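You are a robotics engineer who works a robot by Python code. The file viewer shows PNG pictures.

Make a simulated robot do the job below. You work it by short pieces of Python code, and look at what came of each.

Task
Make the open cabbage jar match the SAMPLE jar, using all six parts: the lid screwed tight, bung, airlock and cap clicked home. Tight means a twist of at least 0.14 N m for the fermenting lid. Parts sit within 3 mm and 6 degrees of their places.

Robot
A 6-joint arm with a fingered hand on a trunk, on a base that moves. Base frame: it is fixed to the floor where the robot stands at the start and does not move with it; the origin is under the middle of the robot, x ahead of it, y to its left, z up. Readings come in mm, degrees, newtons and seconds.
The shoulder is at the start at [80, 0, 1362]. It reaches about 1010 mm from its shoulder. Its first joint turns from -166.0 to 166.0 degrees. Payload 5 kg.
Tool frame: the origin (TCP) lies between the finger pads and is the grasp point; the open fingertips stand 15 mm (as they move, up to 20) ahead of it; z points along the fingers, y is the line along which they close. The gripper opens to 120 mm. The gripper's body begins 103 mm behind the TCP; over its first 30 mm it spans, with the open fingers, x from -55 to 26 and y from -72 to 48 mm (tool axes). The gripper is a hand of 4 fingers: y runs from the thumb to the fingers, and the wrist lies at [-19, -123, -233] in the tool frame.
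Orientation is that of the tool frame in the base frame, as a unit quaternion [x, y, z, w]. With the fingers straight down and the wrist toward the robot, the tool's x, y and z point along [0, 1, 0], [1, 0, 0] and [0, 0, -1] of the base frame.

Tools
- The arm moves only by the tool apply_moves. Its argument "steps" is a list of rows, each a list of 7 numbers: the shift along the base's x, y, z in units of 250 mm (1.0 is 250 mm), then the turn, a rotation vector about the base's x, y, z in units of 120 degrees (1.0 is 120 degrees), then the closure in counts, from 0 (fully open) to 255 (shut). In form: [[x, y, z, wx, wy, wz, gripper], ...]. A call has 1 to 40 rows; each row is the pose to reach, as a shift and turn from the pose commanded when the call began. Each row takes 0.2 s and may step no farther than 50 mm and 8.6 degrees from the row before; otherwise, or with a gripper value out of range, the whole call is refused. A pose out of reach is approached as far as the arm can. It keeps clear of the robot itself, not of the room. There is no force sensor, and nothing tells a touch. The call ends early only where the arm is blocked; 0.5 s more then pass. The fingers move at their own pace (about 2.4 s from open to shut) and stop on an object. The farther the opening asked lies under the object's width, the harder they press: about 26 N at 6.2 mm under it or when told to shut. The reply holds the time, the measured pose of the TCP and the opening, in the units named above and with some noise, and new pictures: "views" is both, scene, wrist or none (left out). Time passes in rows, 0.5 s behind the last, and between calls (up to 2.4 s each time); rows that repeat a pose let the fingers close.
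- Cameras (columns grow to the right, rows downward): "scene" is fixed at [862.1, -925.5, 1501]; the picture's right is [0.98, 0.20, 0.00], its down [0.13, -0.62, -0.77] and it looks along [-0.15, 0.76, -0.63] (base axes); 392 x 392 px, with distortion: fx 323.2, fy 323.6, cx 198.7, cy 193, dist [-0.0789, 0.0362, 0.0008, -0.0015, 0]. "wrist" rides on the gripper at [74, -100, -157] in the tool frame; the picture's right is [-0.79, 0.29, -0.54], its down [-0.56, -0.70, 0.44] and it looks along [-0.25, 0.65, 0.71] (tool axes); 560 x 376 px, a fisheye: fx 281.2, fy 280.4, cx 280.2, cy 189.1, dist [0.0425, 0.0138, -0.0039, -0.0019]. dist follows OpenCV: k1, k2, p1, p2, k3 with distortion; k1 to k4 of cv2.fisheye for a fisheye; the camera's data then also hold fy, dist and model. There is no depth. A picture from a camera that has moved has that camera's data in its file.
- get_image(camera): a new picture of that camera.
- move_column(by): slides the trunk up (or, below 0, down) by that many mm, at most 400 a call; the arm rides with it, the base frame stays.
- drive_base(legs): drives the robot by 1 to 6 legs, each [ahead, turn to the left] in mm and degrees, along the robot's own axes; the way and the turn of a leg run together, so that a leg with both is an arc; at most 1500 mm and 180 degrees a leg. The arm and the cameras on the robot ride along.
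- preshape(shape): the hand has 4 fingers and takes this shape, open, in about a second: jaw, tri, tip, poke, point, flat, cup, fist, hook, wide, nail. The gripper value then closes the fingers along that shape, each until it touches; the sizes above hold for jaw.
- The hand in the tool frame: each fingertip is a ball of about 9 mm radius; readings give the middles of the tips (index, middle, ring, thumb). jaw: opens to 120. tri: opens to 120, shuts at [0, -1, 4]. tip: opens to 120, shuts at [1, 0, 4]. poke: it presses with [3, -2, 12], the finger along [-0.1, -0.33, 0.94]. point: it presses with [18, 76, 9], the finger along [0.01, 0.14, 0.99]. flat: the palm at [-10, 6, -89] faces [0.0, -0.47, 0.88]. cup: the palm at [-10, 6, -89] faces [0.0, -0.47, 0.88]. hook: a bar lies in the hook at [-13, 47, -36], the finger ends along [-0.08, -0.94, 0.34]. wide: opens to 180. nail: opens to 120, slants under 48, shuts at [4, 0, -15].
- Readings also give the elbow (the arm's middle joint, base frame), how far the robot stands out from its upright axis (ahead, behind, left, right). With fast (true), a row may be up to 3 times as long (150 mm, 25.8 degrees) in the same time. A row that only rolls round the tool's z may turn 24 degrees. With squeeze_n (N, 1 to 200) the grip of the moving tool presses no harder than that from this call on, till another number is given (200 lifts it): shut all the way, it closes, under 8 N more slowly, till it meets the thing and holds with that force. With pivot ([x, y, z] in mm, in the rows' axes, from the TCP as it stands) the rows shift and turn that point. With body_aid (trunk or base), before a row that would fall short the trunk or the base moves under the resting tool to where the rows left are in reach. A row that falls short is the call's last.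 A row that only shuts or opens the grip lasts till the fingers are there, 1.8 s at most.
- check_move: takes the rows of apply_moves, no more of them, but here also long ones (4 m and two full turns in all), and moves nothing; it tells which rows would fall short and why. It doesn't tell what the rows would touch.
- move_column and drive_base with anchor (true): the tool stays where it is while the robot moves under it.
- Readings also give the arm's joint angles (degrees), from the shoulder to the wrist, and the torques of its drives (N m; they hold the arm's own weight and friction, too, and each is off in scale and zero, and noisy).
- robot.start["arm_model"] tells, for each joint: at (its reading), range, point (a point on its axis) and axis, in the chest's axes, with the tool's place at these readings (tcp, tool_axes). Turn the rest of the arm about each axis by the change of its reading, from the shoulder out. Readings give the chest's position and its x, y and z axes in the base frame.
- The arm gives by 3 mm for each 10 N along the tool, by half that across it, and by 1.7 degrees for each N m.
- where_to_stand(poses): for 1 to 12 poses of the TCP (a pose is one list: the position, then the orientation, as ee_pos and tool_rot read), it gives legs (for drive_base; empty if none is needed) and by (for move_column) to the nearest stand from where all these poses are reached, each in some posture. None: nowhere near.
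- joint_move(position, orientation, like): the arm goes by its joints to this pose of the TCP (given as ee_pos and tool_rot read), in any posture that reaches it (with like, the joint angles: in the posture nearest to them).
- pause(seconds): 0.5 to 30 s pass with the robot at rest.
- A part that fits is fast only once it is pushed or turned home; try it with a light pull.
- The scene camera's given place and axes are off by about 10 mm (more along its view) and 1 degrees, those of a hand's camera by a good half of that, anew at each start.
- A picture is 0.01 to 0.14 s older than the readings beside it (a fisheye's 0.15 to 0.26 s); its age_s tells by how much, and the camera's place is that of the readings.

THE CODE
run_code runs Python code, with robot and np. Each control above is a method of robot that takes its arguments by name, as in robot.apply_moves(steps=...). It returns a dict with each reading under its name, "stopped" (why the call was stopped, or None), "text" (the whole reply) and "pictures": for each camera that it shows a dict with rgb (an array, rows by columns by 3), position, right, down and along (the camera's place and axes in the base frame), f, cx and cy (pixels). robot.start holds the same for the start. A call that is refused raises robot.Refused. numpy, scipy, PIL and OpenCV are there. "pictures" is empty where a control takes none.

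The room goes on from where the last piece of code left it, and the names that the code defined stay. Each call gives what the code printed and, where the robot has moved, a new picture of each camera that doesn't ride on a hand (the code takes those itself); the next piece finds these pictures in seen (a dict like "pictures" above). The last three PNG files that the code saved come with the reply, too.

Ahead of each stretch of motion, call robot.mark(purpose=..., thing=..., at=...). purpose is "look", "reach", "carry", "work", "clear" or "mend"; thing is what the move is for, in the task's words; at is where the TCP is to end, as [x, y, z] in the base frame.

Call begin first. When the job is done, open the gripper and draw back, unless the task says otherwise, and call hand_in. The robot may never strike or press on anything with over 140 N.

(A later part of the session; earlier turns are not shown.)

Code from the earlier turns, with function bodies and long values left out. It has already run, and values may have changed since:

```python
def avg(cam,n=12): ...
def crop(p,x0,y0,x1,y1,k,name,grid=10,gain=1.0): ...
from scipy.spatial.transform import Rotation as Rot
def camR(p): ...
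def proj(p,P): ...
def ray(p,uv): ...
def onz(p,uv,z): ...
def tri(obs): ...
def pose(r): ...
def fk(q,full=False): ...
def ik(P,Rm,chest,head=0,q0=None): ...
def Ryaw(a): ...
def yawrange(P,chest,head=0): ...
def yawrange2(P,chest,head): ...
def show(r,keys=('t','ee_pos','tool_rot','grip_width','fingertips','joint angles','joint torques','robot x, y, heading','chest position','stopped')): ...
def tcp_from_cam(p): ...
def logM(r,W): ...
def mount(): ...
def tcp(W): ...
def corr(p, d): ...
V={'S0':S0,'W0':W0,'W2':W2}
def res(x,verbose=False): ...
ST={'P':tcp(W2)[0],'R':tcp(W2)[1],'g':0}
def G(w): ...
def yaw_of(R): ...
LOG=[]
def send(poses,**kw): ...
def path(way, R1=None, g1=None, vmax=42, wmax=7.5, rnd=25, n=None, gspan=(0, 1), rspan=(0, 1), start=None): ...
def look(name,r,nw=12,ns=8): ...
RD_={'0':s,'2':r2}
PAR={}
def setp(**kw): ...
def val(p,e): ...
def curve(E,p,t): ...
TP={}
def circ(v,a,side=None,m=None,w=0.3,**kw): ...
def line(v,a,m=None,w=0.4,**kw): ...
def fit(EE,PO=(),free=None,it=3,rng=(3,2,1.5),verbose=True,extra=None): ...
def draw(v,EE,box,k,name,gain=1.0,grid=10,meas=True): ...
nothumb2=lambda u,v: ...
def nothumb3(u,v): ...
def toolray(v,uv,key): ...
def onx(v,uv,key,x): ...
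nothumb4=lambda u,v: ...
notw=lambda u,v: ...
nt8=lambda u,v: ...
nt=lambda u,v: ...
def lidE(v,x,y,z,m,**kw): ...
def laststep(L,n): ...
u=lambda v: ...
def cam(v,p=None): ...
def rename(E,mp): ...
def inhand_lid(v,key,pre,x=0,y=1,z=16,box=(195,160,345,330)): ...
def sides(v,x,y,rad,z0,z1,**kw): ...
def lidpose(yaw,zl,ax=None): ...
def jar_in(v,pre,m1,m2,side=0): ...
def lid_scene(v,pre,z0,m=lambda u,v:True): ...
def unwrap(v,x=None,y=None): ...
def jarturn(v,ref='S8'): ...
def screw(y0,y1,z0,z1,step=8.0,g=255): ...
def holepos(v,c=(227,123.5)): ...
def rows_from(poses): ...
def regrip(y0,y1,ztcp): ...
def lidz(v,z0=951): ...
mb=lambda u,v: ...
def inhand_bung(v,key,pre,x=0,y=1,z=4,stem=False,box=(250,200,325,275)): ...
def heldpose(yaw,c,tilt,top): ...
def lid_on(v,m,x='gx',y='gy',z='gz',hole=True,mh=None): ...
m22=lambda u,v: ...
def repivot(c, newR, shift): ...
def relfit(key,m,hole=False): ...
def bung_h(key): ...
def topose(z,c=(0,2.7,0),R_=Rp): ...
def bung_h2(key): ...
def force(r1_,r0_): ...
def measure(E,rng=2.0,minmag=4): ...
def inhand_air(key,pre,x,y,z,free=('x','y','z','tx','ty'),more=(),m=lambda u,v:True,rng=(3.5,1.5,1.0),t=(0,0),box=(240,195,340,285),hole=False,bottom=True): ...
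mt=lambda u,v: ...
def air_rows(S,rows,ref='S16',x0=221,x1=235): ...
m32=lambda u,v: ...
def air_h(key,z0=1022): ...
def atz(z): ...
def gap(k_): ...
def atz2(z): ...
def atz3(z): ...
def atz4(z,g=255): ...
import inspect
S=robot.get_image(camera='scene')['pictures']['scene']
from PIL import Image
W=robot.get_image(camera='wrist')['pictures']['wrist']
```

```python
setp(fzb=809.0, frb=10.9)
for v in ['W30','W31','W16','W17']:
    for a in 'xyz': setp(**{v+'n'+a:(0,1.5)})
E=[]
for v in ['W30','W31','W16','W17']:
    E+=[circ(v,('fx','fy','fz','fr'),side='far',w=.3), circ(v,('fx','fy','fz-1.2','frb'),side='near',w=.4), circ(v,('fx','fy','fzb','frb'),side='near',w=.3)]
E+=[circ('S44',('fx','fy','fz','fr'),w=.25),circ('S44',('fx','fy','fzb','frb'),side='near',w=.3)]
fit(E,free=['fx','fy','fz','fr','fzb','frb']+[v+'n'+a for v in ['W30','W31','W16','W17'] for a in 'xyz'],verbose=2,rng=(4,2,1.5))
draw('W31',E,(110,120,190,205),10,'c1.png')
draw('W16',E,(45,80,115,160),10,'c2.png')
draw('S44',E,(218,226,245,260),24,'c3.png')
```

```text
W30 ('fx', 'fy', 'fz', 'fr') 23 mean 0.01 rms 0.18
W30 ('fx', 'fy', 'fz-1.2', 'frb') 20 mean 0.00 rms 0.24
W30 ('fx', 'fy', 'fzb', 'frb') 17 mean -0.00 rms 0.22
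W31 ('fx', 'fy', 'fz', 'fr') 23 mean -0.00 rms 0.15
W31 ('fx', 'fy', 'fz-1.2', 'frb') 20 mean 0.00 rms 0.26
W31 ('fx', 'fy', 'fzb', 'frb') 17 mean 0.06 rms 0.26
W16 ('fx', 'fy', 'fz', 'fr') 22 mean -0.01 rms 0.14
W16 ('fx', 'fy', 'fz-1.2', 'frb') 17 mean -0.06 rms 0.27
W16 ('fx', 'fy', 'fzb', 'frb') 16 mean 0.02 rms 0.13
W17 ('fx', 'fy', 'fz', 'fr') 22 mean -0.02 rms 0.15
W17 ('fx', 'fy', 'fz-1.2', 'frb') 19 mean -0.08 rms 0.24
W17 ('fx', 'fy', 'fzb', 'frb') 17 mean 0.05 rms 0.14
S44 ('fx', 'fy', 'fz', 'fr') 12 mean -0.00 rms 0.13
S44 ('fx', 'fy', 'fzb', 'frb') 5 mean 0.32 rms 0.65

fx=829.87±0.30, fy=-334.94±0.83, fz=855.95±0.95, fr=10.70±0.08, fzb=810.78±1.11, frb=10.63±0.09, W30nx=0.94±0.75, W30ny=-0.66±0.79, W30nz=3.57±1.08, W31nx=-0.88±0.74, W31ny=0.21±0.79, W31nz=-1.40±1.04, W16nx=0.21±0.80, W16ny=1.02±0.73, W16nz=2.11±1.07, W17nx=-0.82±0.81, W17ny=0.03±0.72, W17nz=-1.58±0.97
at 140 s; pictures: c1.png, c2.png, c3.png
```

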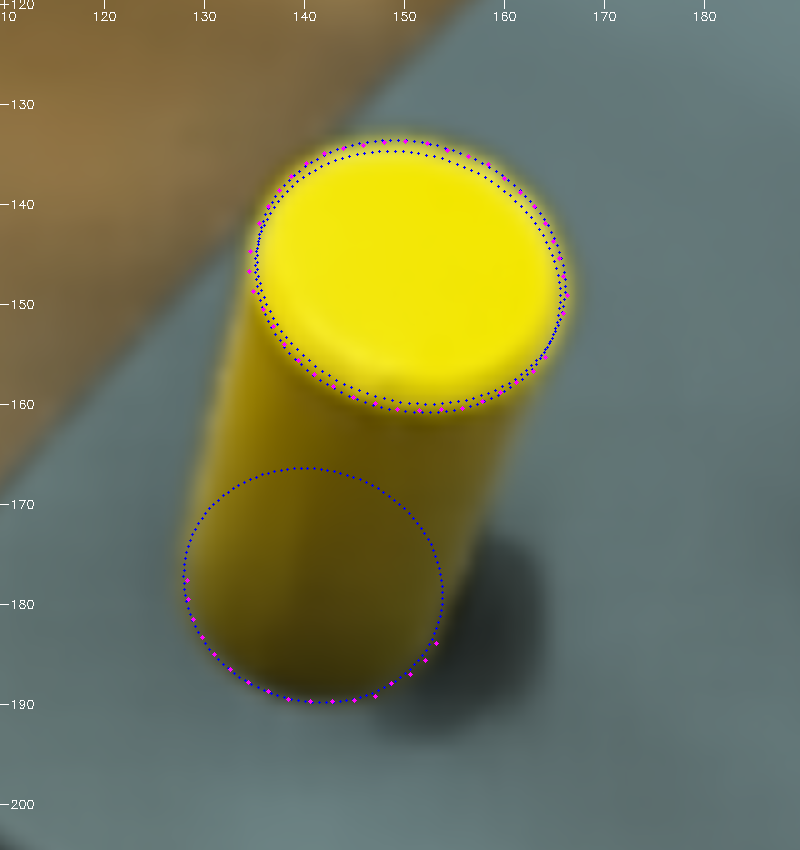

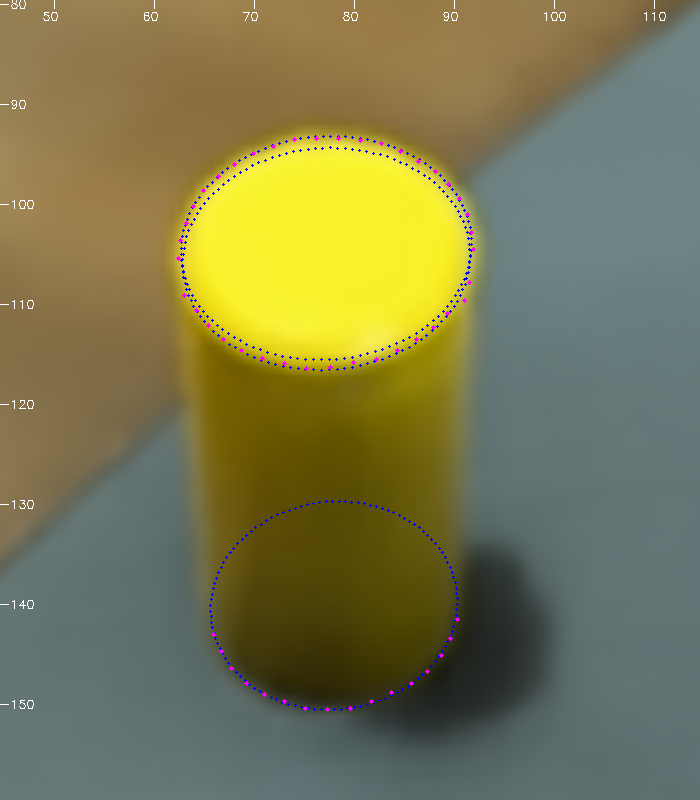

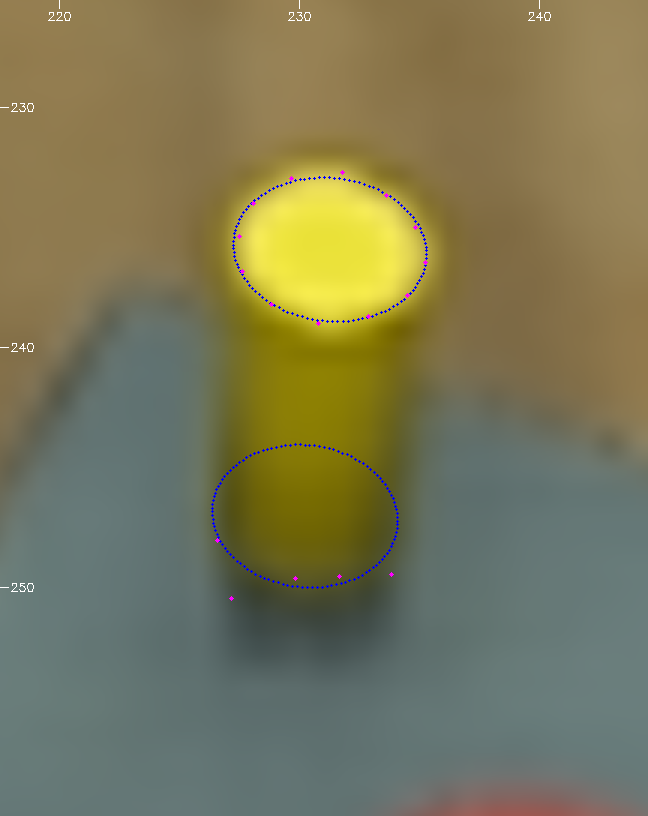

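```python
def tips_tool(r):
    P=np.array(r['ee_pos']); R=Rot.from_quat(r['tool_rot']); T=np.array(r['fingertips']).reshape(-1,3)
    return T, R.inv().apply(T-P)
for k in ['16','17','18','20','30','31','32','44']:
    r=RD_[k]
    try: print(k,r['grip_width'],np.round(r['fingertips'],1).tolist())
    except Exception as e: print(k,e)
print(LOG[-1]['text'])
Rf=Ryaw(-14)
Pf=np.array([829.9,-335.0,855.0])-Rf.apply([-1.2,2.8,0])
po=path([[759.5,60,1075],[800,-180,1040],[Pf[0],Pf[1],915],Pf],R1=Rf,g1=G(40),rnd=[20,120,45],rspan=(0.08,0.85),gspan=(0.2,0.7))
print(len(po)); 
for p in po: print(p[0].round(1),round(yaw_of(p[1]),1),round(p[2]))
print(robot.check_move(steps=rows_from(po))['text'])
```

```text
16 48.2 [[10.5, 32.7, 5.1], [-11.0, 33.6, 4.9], [-33.7, -8.8, -65.7], [-0.3, -34.6, 4.0]]
17 24.3 [[11.1, 19.8, 4.4], [-12.1, 25.7, 4.8], [-33.7, -8.8, -65.7], [-0.1, -23.6, 4.0]]
18 23.2 [[11.1, 19.8, 4.4], [-12.6, 24.3, 4.1], [-33.4, -6.2, -75.0], [-0.9, -17.2, 3.5]]
20 22.7 [[10.3, 20.8, 4.7], [-10.8, 21.6, 3.5], [-33.4, -4.8, -76.7], [-1.5, -17.8, 3.5]]
30 55.4 [[11.9, 37.2, 5.4], [-10.9, 37.2, 4.6], [-32.8, -8.2, -66.0], [0.1, -38.1, 2.9]]
31 26.6 [[11.6, 21.0, 5.6], [-12.0, 23.4, 4.6], [-32.5, -6.7, -74.8], [-0.2, -22.7, 3.1]]
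32 27.4 [[11.3, 22.1, 3.4], [-12.0, 23.4, 4.6], [-33.2, -5.0, -78.6], [-0.2, -22.7, 3.1]]
44 53.3 [[11.3, 35.9, 4.8], [-11.4, 36.3, 3.9], [-32.8, -9.6, -65.4], [1.0, -36.9, 3.9]]
t: 140.2
ee_pos: [759.4, 66.1, 1044.8]
tool_rot: [0.516, 0.856, -0.001, 0.0]
grip_width: 53.3
shape: tri
fingertips: [[11.3, 35.9, 4.8], [-11.4, 36.3, 3.9], [-32.8, -9.6, -65.4], [1.0, -36.9, 3.9]]
joint angles: [-78.3, 14.8, 0.0, 108.5, -3.4, -86.5, 4.6]
joint torques: [-0.31, 20.08, -0.18, 6.49, -0.24, 0.79, -0.12]
elbow: [403.6, -177.8, 1125.1]
joints allow a turn about the tool's z of: [80.0, -100.0]
trunk travel left (down, up): [-789.0, 51.0]
robot x, y, heading: [229.1, -195.0, -44.8]
stands out: [296.0, 296.0, 635.0, 338.0]
chest position: [229.6, -196.7, 1508.5]
chest axes: [[0.7097, -0.7046, 0.0], [0.7046, 0.7097, -0.0001], [0.0, 0.0001, 1.0]]
17
[ 759.5   66.5 1049.7] 28.0 140
[ 759.6   62.6 1063.5] 28.0 140
[ 762.5   42.3 1072.4] 27.8 140
[ 768.     9.5 1067.6] 24.3 142
[ 774.7  -30.1 1061.9] 20.1 146
[ 781.4  -69.9 1055.9] 15.8 149
[ 788.1 -109.4 1048. ] 11.5 153
[ 794.7 -148.1 1036.7] 7.2 156
[ 801.2 -185.5 1021.7] 3.0 160
[ 807.4 -221.  1002.6] -1.3 163
[ 813.3 -254.1  979.4] -5.6 167
[ 818.9 -285.5  953.9] -9.9 170
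[ 824.3 -315.3  927.1] -14.0 170
[ 827.2 -331.4  898.1] -14.0 170
[ 827.5 -333.2  874.2] -14.0 170
[ 827.5 -333.2  859.8] -14.0 170
[ 827.5 -333.2  855. ] -14.0 170
every row is in reach
fingertips at the last pose, as now bent (base frame): [[865.0, -331.0, 850.0], [860.0, -352.0, 851.0], [811.0, -363.0, 921.0], [792.0, -324.0, 851.0]]
at 140 s; pictures: scene
```

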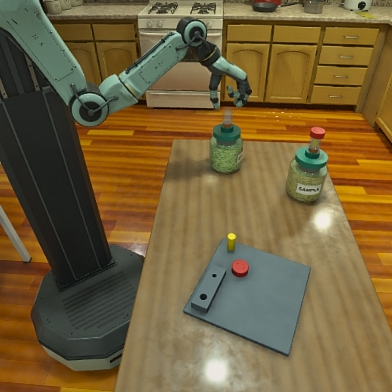

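```python
Pf=np.array([829.9,-335.0,855.0])-Rf.apply([-0.8,2.2,0])
po=path([[759.5,60,1075],[800,-180,1040],[Pf[0],Pf[1],915],Pf],R1=Rf,g1=G(38),rnd=[20,120,45],rspan=(0.08,0.85),gspan=(0.2,0.7))
robot.mark(purpose='reach',thing='yellow float of the airlock',at=[float(x) for x in Pf.round(1)])
r=send(po+[po[-1]]); show(r)
W,S=look('45',r); TP['45']=tcp(W)
crop(W,220,170,360,310,7,'c1.png')
crop(S,205,205,260,270,14,'c2.png')
print(gap('45'))
```

```text
t 144.0
ee_pos [827.6, -333.1, 853.3]
tool_rot [0.786, 0.618, -0.001, -0.001]
grip_width 37.0
fingertips [[10.9, 28.0, 4.5], [-11.1, 27.8, 5.6], [-33.0, -8.4, -64.3], [0.2, -29.2, 3.4]]
joint angles [-35.2, 6.1, 0.0, 87.1, -3.1, -56.4, 5.1]
joint torques [-0.85, 15.97, -0.65, 7.55, -0.14, 0.95, -0.08]
robot x, y, heading [229.1, -195.0, -44.8]
chest position [229.6, -196.8, 1508.5]
stopped None
tcp(cam) [ 829.  -332.9  854. ] cmd [ 828.  -333.7  855. ] rot err [0.04 0.13 0.22] yaw -13.8
[59 63 94 80 47]
at 144 s; pictures: scene, c1.png, c2.png
```

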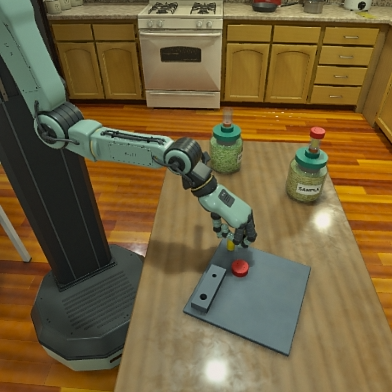

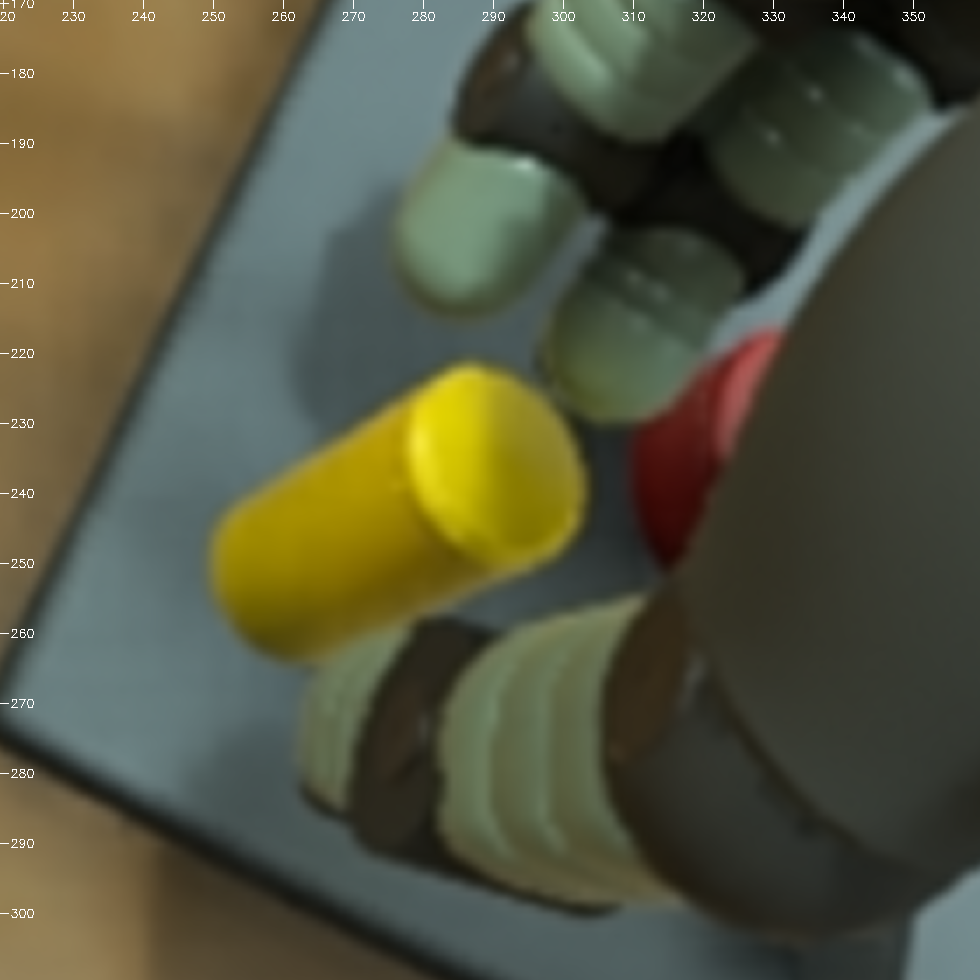

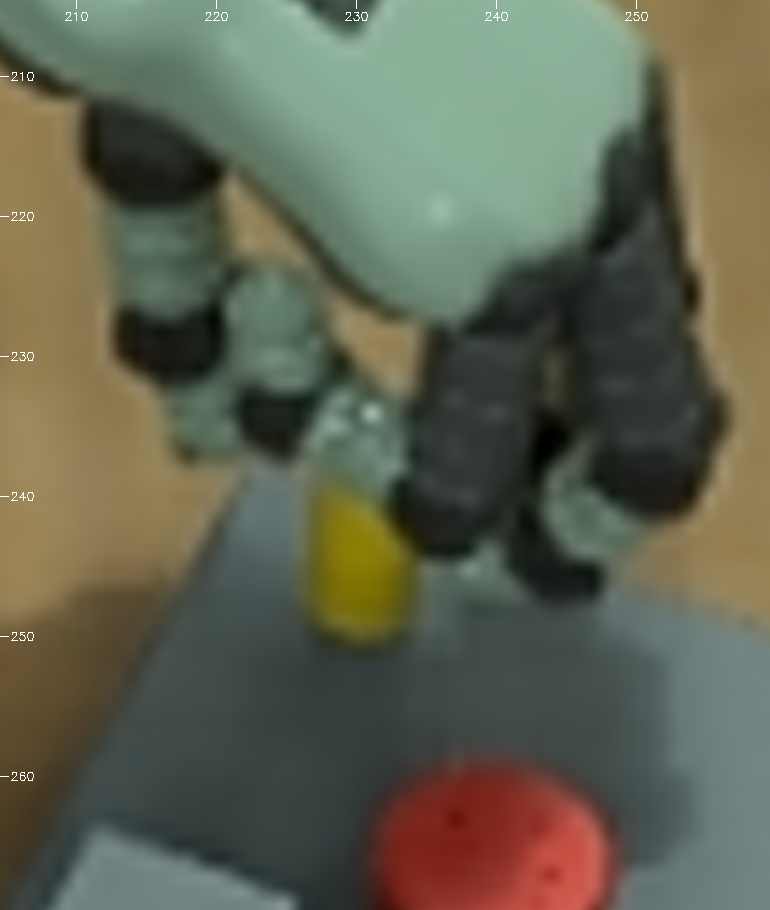

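```python
setp(fH=45.2)
def inhand_float(key,pre,x=-1,y=2,z=-1,free=('x','y','z'),m=lambda u,v:True,t=(0,0),box=(235,205,320,280),rng=(4,2,1.5),bottom=True,zs=None,mb=None):
    setp(**{pre+'x':x,pre+'y':y,pre+'z':(z,zs) if zs else z,pre+'tx':(t[0],5),pre+'ty':(t[1],5)})
    v='W'+key+'t'; V[v]=V['W'+key]
    kw=dict(tool=key,tilt=(pre+'tx',pre+'ty',pre+'z')); a=(pre+'x',pre+'y')
    E=[circ(v,a+(pre+'z','fr'),side='far',w=.3,m=m,**kw),circ(v,a+(pre+'z+1.2','frb'),side='near',w=.5,m=m,**kw)]
    if bottom: E+=[circ(v,a+(pre+'z+fH','frb'),side='near',w=.3,m=mb or m,**kw)]
    fit(E,free=[pre+k for k in free],verbose=2,rng=rng,it=len(rng))
    draw(v,E,box,11,'a.png',gain=1.1); return E
E=inhand_float('45','f45',m=lambda u,v:not(u>262 and v>258))
Pt,Rt=TP['45']; print(Pt+Rt.apply([PAR['f45x'],PAR['f45y'],PAR['f45z']]))
# fingertips projected, as a check of the hand camera
C=cam('W45t'); print(proj(C,Pt+Rt.apply(np.array(RD_['45']['fingertips']))).round(1))
E=inhand_float('45','f45',m=lambda u,v:not(u>262 and v>258),z=-1.5,zs=1.0)
Pt,Rt=TP['45']; print(Pt+Rt.apply([PAR['f45x'],PAR['f45y'],PAR['f45z']]))
```

```text
W45t ('f45x', 'f45y', 'f45z', 'fr') 21 mean -0.06 rms 0.28
W45t ('f45x', 'f45y', 'f45z+1.2', 'frb') 16 mean -0.23 rms 0.48
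W45t ('f45x', 'f45y', 'f45z+fH', 'frb') 14 mean 0.00 rms 0.27

f45x=0.04±0.24, f45y=2.25±0.31, f45z=0.50±0.48
[ 831.19199333 -333.35333554  853.53307298]
[[286.2 204. ]
 [306.7 219.3]
 [391.3 242.3]
 [276.2 274.3]]
W45t ('f45x', 'f45y', 'f45z', 'fr') 21 mean -0.04 rms 0.27
W45t ('f45x', 'f45y', 'f45z+1.2', 'frb') 17 mean -0.29 rms 0.54
W45t ('f45x', 'f45y', 'f45z+fH', 'frb') 14 mean 0.04 rms 0.29

f45x=0.13±0.24, f45y=2.10±0.32, f45z=0.29±0.49
[ 831.06839132 -333.22997508  853.7500015 ]
at 144 s; pictures: a.png
```

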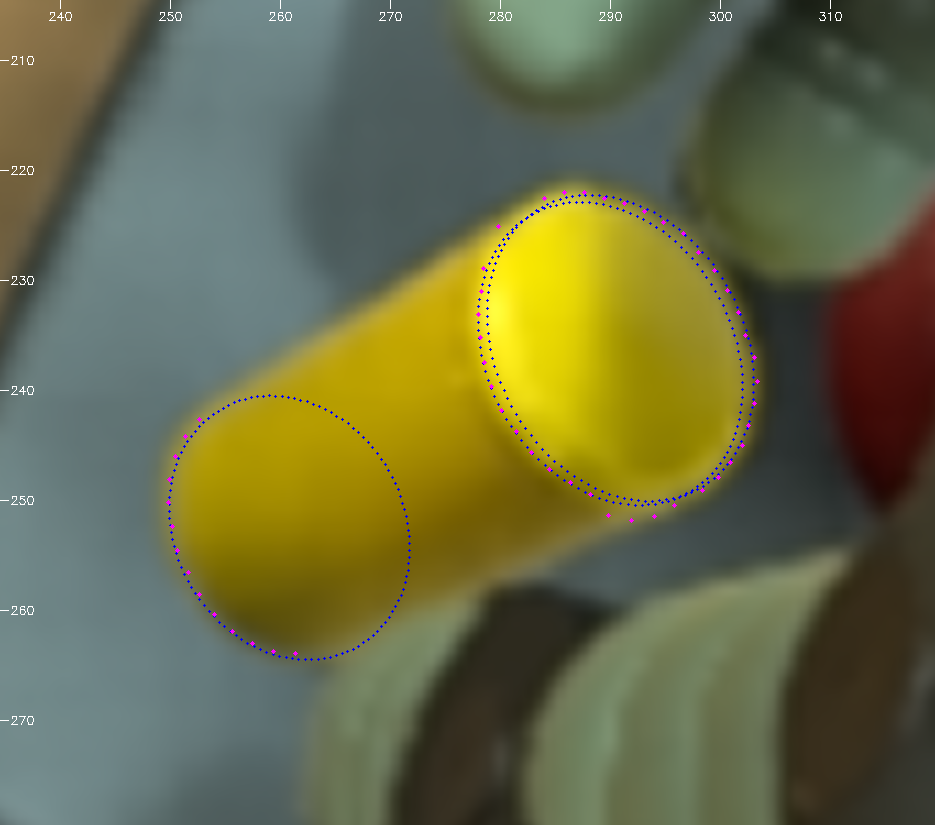

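```python
P1=ST['P']+ST['R'].apply([1.1,-0.3,1.5])
robot.mark(purpose='reach',thing='yellow float of the airlock',at=[float(x) for x in P1.round(1)])
r=send([(P1,ST['R'],G(30)),(P1,ST['R'],255)],squeeze_n=7); show(r)
W,S=look('46',r); TP['46']=tcp(W)
E=inhand_float('46','f46',z=-1.2,zs=1.0,free=('x','y','z','tx','ty'),m=lambda u,v:v<246,mb=lambda u,v:u<258)
crop(S,205,205,260,270,14,'c2.png')
```

```text
t 145.4
ee_pos [828.4, -333.5, 852.1]
tool_rot [0.786, 0.618, -0.001, 0.0]
grip_width 13.5
fingertips [[10.9, 16.1, 5.6], [-11.0, 15.9, 5.4], [-32.5, -8.2, -67.3], [-0.4, -16.9, 3.7]]
joint angles [-35.3, 6.1, 0.0, 86.8, -3.1, -56.1, 5.2]
joint torques [-0.69, 16.86, -0.6, 7.88, 0.01, 0.8, -0.03]
robot x, y, heading [229.1, -195.0, -44.8]
chest position [229.8, -196.8, 1508.4]
stopped None
tcp(cam) [ 828.3 -333.5  853.5] cmd [ 827.9 -332.6  853.5] rot err [0.05 0.06 0.16] yaw -13.8
W46t ('f46x', 'f46y', 'f46z', 'fr') 18 mean 0.01 rms 0.44
W46t ('f46x', 'f46y', 'f46z+1.2', 'frb') 11 mean -0.08 rms 0.29
W46t ('f46x', 'f46y', 'f46z+fH', 'frb') 10 mean -0.01 rms 0.18

f46x=-2.32±0.34, f46y=2.58±0.56, f46z=-1.08±0.68, f46tx=-0.31±0.45, f46ty=0.15±0.27
at 145 s; pictures: scene, a.png, c2.png
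```

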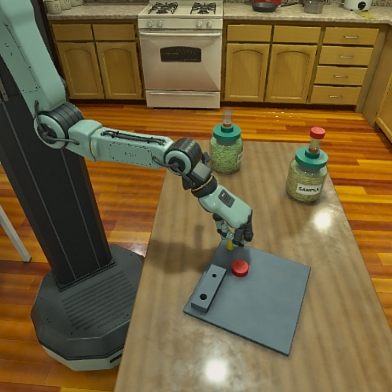

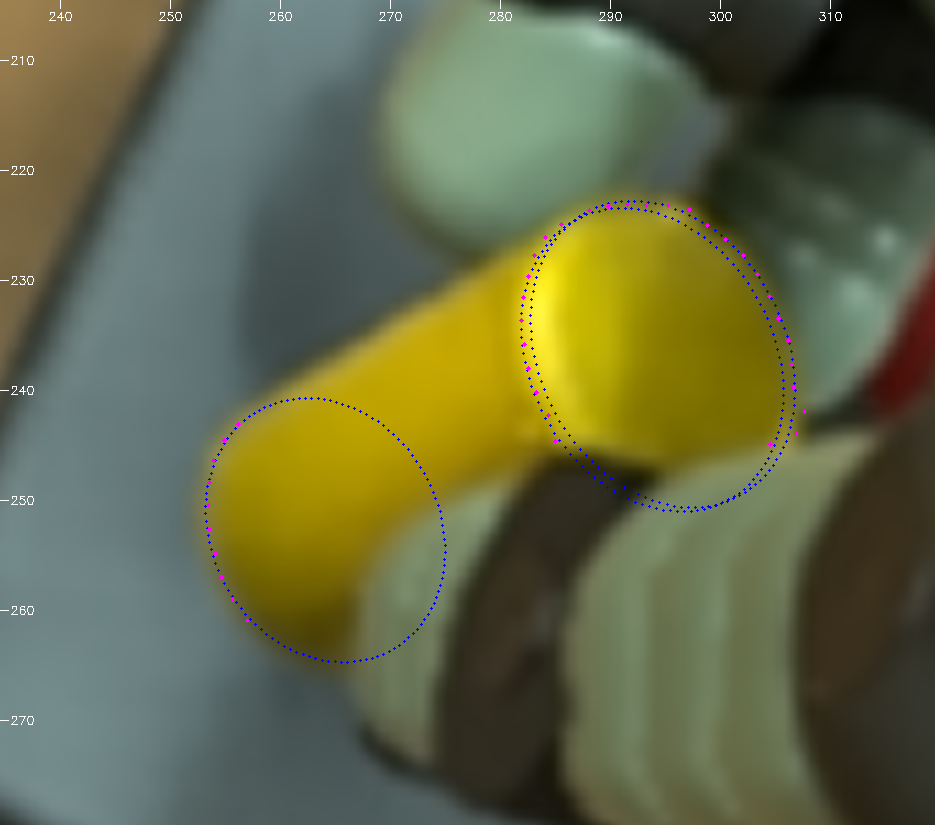

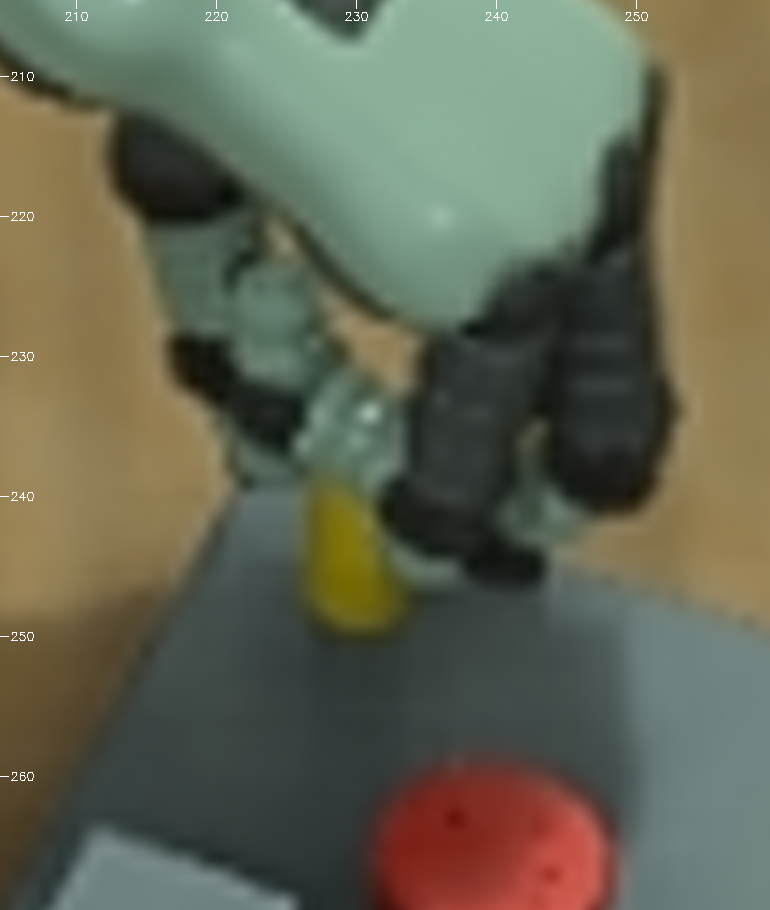

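```python
Rj=Ryaw(28)
Ph=np.array([761.9,68.0,1071.5])-Rj.apply([-0.8,2.3,0])
P0=ST['P']
po=path([[P0[0],P0[1],915],[795,-160,1060],[Ph[0],Ph[1],1105],Ph],R1=Rj,rnd=[40,120,28],rspan=(0.12,0.88))
for p in po: print(p[0].round(1),round(yaw_of(p[1]),1),round(p[2]))
robot.mark(purpose='carry',thing='yellow float of the airlock',at=[float(x) for x in Ph.round(1)])
r=send(po+[po[-1]]); show(r)
W,S=look('47',r); TP['47']=tcp(W)
crop(W,200,185,340,315,7,'c1.png',gain=1.2)
crop(S,205,85,255,145,16,'c2.png')
```

```text
[ 827.9 -332.6  857.9] -14.0 255
[ 827.9 -332.6  871.2] -14.0 255
[ 827.8 -331.8  893.3] -14.0 255
[ 825.5 -320.   921.6] -13.4 255
[ 820.3 -292.7  948.5] -9.4 255
[ 814.6 -262.5  973.9] -5.3 255
[ 808.8 -232.   999. ] -1.2 255
[ 802.9 -199.7 1021.6] 2.9 255
[ 796.8 -165.6 1041.3] 7.0 255
[ 790.7 -129.7 1057.7] 11.1 255
[ 784.6  -92.6 1070.8] 15.2 255
[ 778.5  -54.4 1080.7] 19.3 255
[ 772.5  -15.8 1088.5] 23.4 255
[ 766.6   21.8 1095.9] 27.4 255
[ 761.9   52.  1100.9] 28.0 255
[ 759.5   67.6 1089.2] 28.0 255
[ 759.5   67.6 1075.9] 28.0 255
[ 759.5   67.6 1071.5] 28.0 255
t 149.7
ee_pos [759.3, 69.0, 1071.8]
tool_rot [0.516, 0.856, 0.002, -0.001]
grip_width 12.6
fingertips [[12.1, 15.3, 4.4], [-12.7, 15.2, 5.0], [-32.8, -6.5, -76.0], [0.6, -17.3, 2.5]]
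joint angles [-78.2, 16.6, 0.0, 110.9, -3.3, -90.5, 4.5]
joint torques [-1.26, 19.33, 0.06, 6.84, -0.12, 0.94, -0.1]
robot x, y, heading [229.1, -195.0, -44.8]
chest position [229.7, -196.7, 1508.5]
stopped None
tcp(cam) [ 758.7   67.7 1072.5] cmd [ 759.5   67.6 1071.5] rot err [ 0.1  -0.   -0.22] yaw 27.8
at 150 s; pictures: scene, c1.png, c2.png
```

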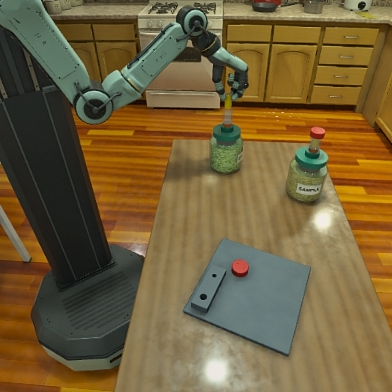

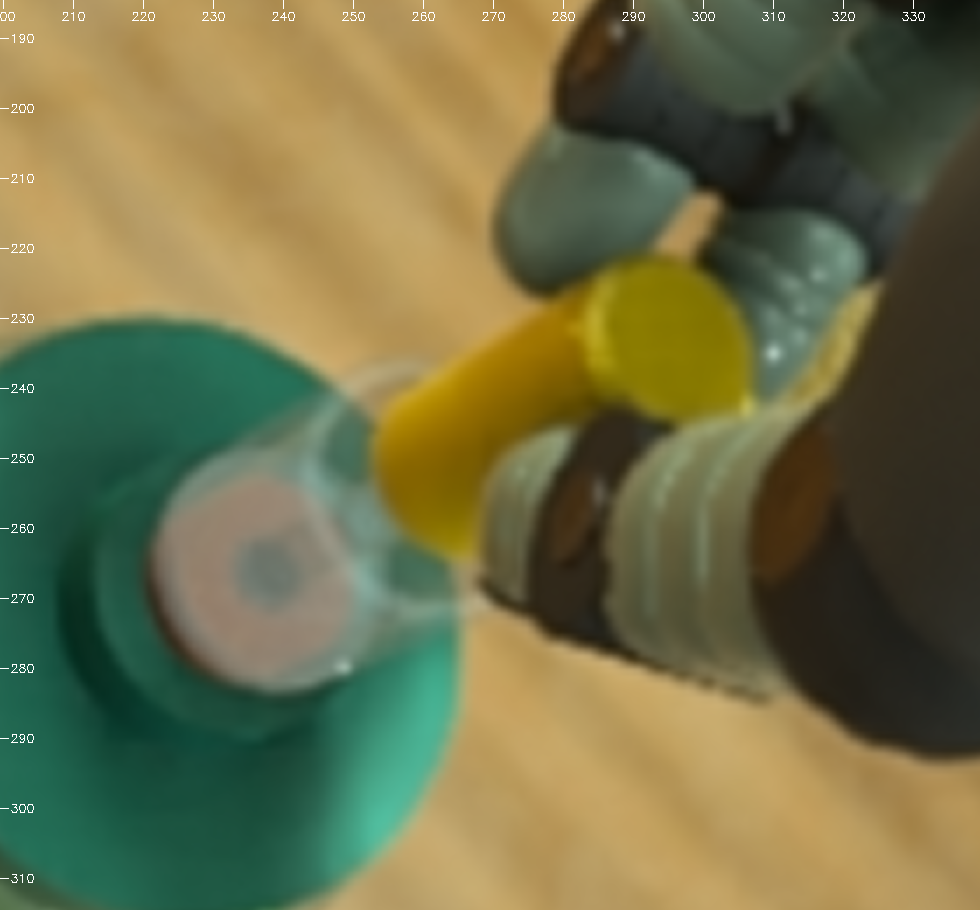

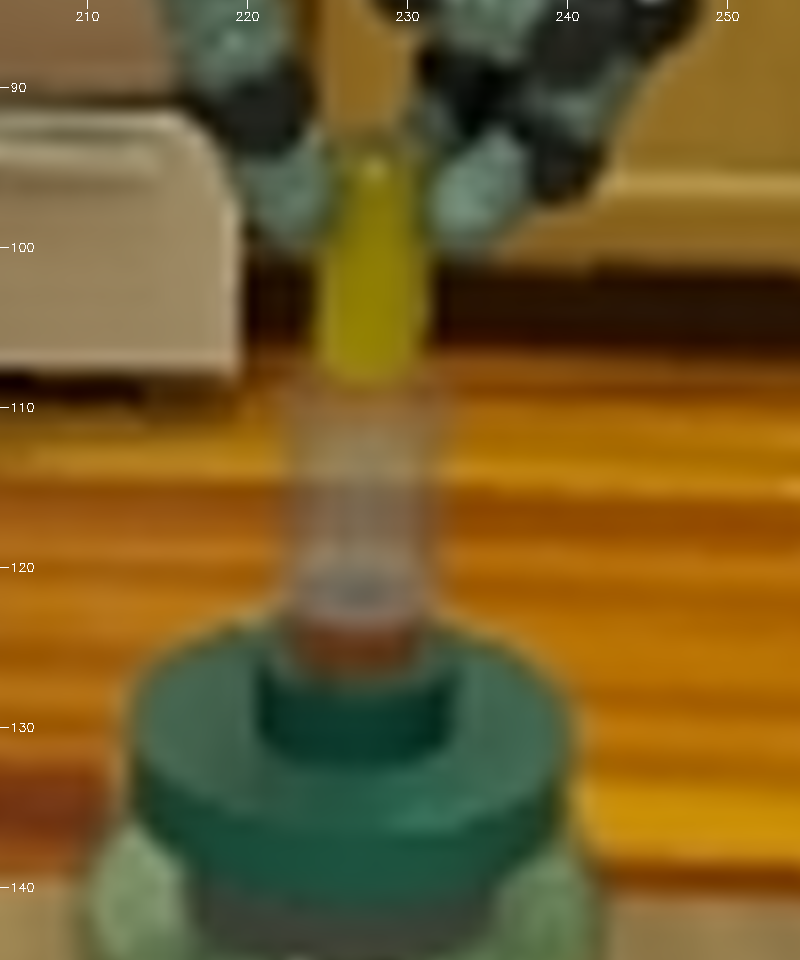

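```python
E=inhand_float('47','f47',x=-2.3,y=2.6,z=-1.1,zs=0.7,free=('x','y','z','tx','ty'),m=lambda u,v:v<242,mb=lambda u,v:u<264)
Pt,Rt,El=relfit('47',lambda u,v: not(u>240 and v<285))
a=('ox','oy'); setp(pz=1022.4,px=PAR['ox'],py=PAR['oy'])
Er=[circ('W47',('px','py','pz','ari'),minmag=1.0,pol=1,m=lambda u,v:u<262 and not(u>251 and 241<v<265))]
fit(Er,free=['px','py'],verbose=2)
c=np.array([PAR['f47x'],PAR['f47y'],PAR['f47z']]); tl=Rot.from_rotvec(np.radians([PAR['f47tx'],PAR['f47ty'],0]))
print('true tcp',Pt.round(1),'top',(Pt+Rt.apply(c)).round(1),'bottom',(Pt+Rt.apply(c+tl.apply([0,0,45.2]))).round(1))
draw('W47',El+Er+[circ('W47',('px','py','pz','aro')),circ('W47',a+('pz-aH','arb'))],(185,205,320,325),7,'b.png',gain=1.2)
```

```text
W47t ('f47x', 'f47y', 'f47z', 'fr') 14 mean 0.13 rms 0.51
W47t ('f47x', 'f47y', 'f47z+1.2', 'frb') 9 mean -0.15 rms 0.28
W47t ('f47x', 'f47y', 'f47z+fH', 'frb') 13 mean -0.08 rms 0.34

f47x=-2.22±0.34, f47y=4.45±0.58, f47z=-1.52±0.68, f47tx=2.23±0.47, f47ty=0.74±0.34
W47 ('gx', 'gy', 'gz', 'lr') 36 mean 0.01 rms 0.29
W47 ('gx', 'gy', 'gz+lzb-lz', 'lrb') 22 mean 0.06 rms 0.47
W47 ('gx', 'gy', 'gz', 'lrb') 20 mean 0.22 rms 0.38

W47nx=-0.13±0.17, W47ny=-0.39±0.08, W47nz=1.66±0.42
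W47 ('px', 'py', 'pz', 'ari') 25 mean 0.01 rms 0.32

px=762.78±0.10, py=67.00±0.09
true tcp [ 758.6   67.3 1074.2] top [ 763.6   67.4 1075.7] bottom [ 761.7   67.2 1030.6]
at 150 s; pictures: a.png, b.png
```

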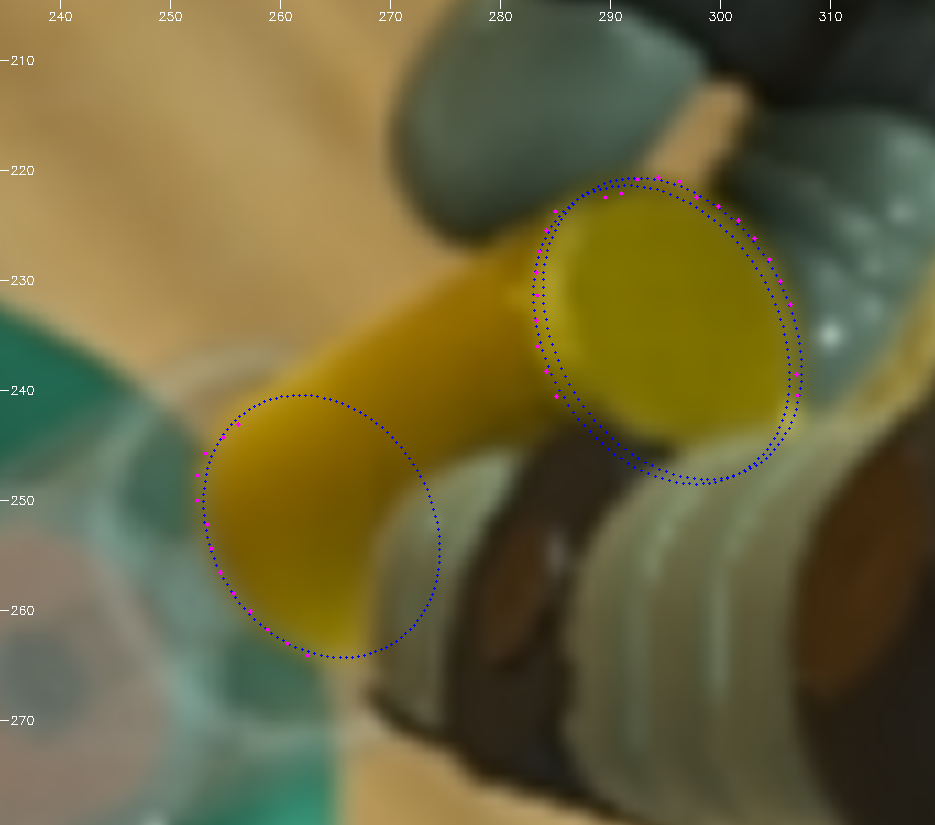

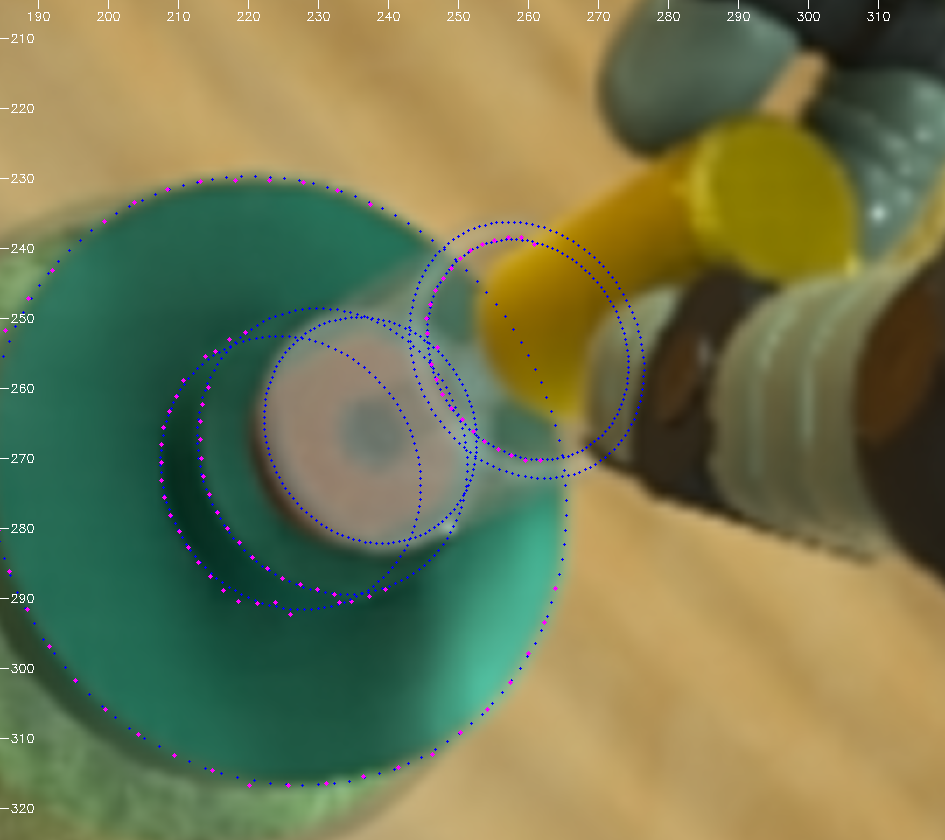

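```python
P1=ST['P']+[-0.4,0,0]; P1[2]=1036.0
robot.mark(purpose='carry',thing='yellow float of the airlock',at=[float(x) for x in P1.round(1)])
po=path([P1],vmax=10)
r=send(po+[po[-1]]); show(r)
W,S=look('48',r); TP['48']=tcp(W)
crop(W,215,190,335,300,8,'c1.png',gain=1.2)
crop(S,205,90,255,145,16,'c2.png')
print(gap('48'), force(r,RD_['47']))
```

```text
t 151.4
ee_pos [761.8, 67.0, 1037.8]
tool_rot [0.517, 0.856, 0.002, 0.001]
grip_width 12.7
fingertips [[10.3, 14.8, 4.7], [-12.3, 14.7, 3.9], [-32.9, -4.9, -77.7], [1.1, -17.0, 3.7]]
joint angles [-78.2, 14.3, 0.0, 107.7, -3.4, -84.9, 4.8]
joint torques [-0.12, 16.91, -0.65, 5.69, -0.3, 0.23, 0.0]
robot x, y, heading [229.1, -195.0, -44.8]
chest position [229.6, -196.7, 1508.5]
stopped None
tcp(cam) [ 760.6   67.5 1038.2] cmd [ 759.1   67.6 1036. ] rot err [ 0.16 -0.25 -0.22] yaw 27.8
[52 52 58 52 42] [0.6 2.  2.5]
at 151 s; pictures: scene, c1.png, c2.png
```

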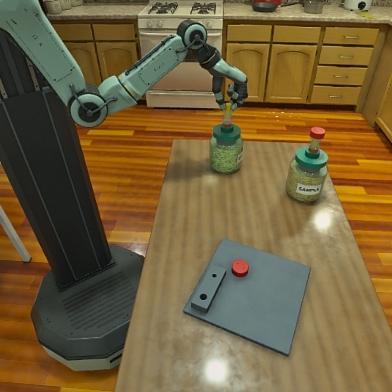

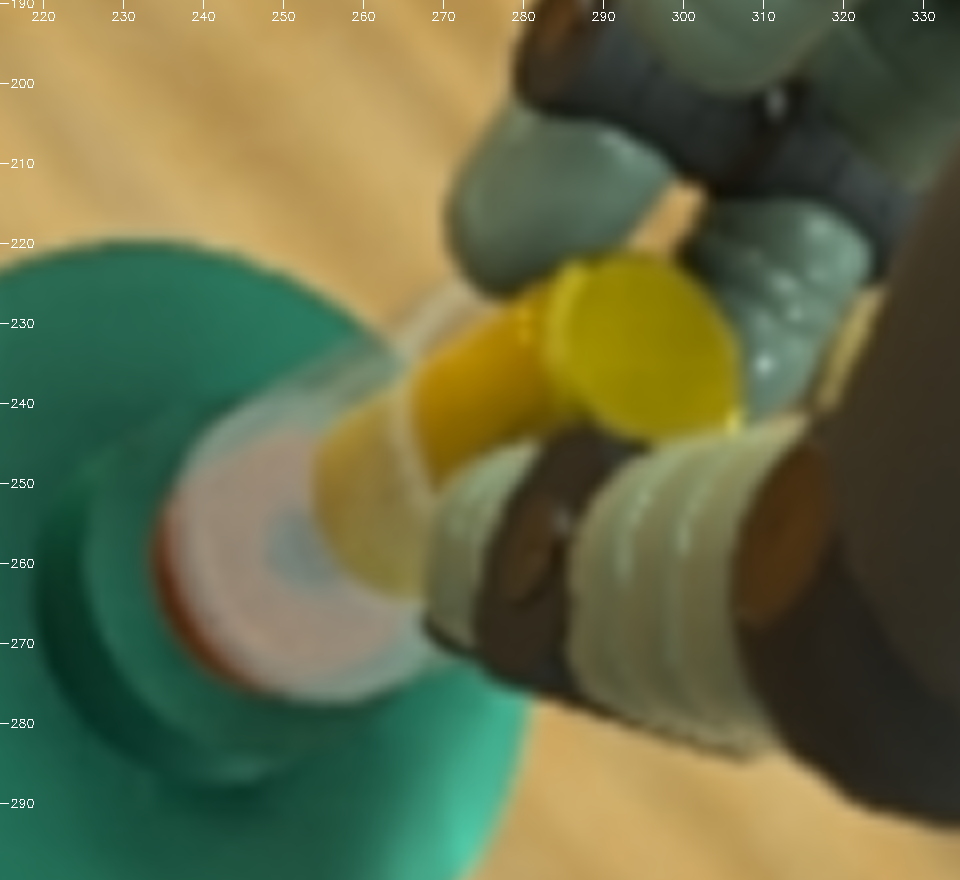

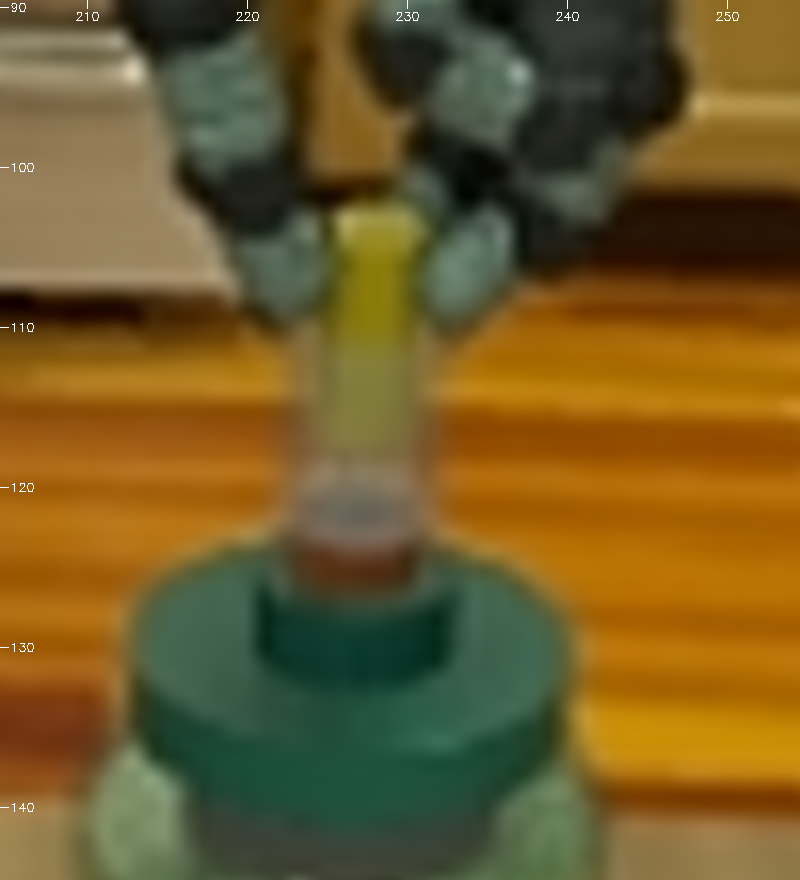

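```python
robot.mark(purpose='clear',thing='yellow float of the airlock',at=[float(x) for x in ST['P'].round(1)])
r=send([(ST['P'],ST['R'],G(30))]); show(r)
W,S=look('49',r); TP['49']=tcp(W)
crop(W,215,190,335,300,8,'c1.png',gain=1.2)
crop(S,205,90,255,145,16,'c2.png')
print(gap('49'))
```

```text
t 153.1
ee_pos [761.1, 67.5, 1037.6]
tool_rot [0.517, 0.856, 0.002, 0.002]
grip_width 30.7
fingertips [[11.5, 23.3, 4.9], [-10.3, 27.6, 4.5], [-32.6, -7.9, -66.3], [-0.1, -26.2, 4.7]]
joint angles [-78.2, 14.2, 0.0, 107.8, -3.4, -84.8, 4.8]
joint torques [0.12, 17.12, 0.26, 4.55, -0.06, 0.23, -0.26]
robot x, y, heading [229.1, -195.0, -44.8]
chest position [229.3, -196.9, 1508.5]
stopped None
tcp(cam) [ 759.1   68.  1037.6] cmd [ 759.1   67.6 1036. ] rot err [ 0.19 -0.15 -0.32] yaw 27.7
[72 63 42 42 42]
at 153 s; pictures: scene, c1.png, c2.png
```

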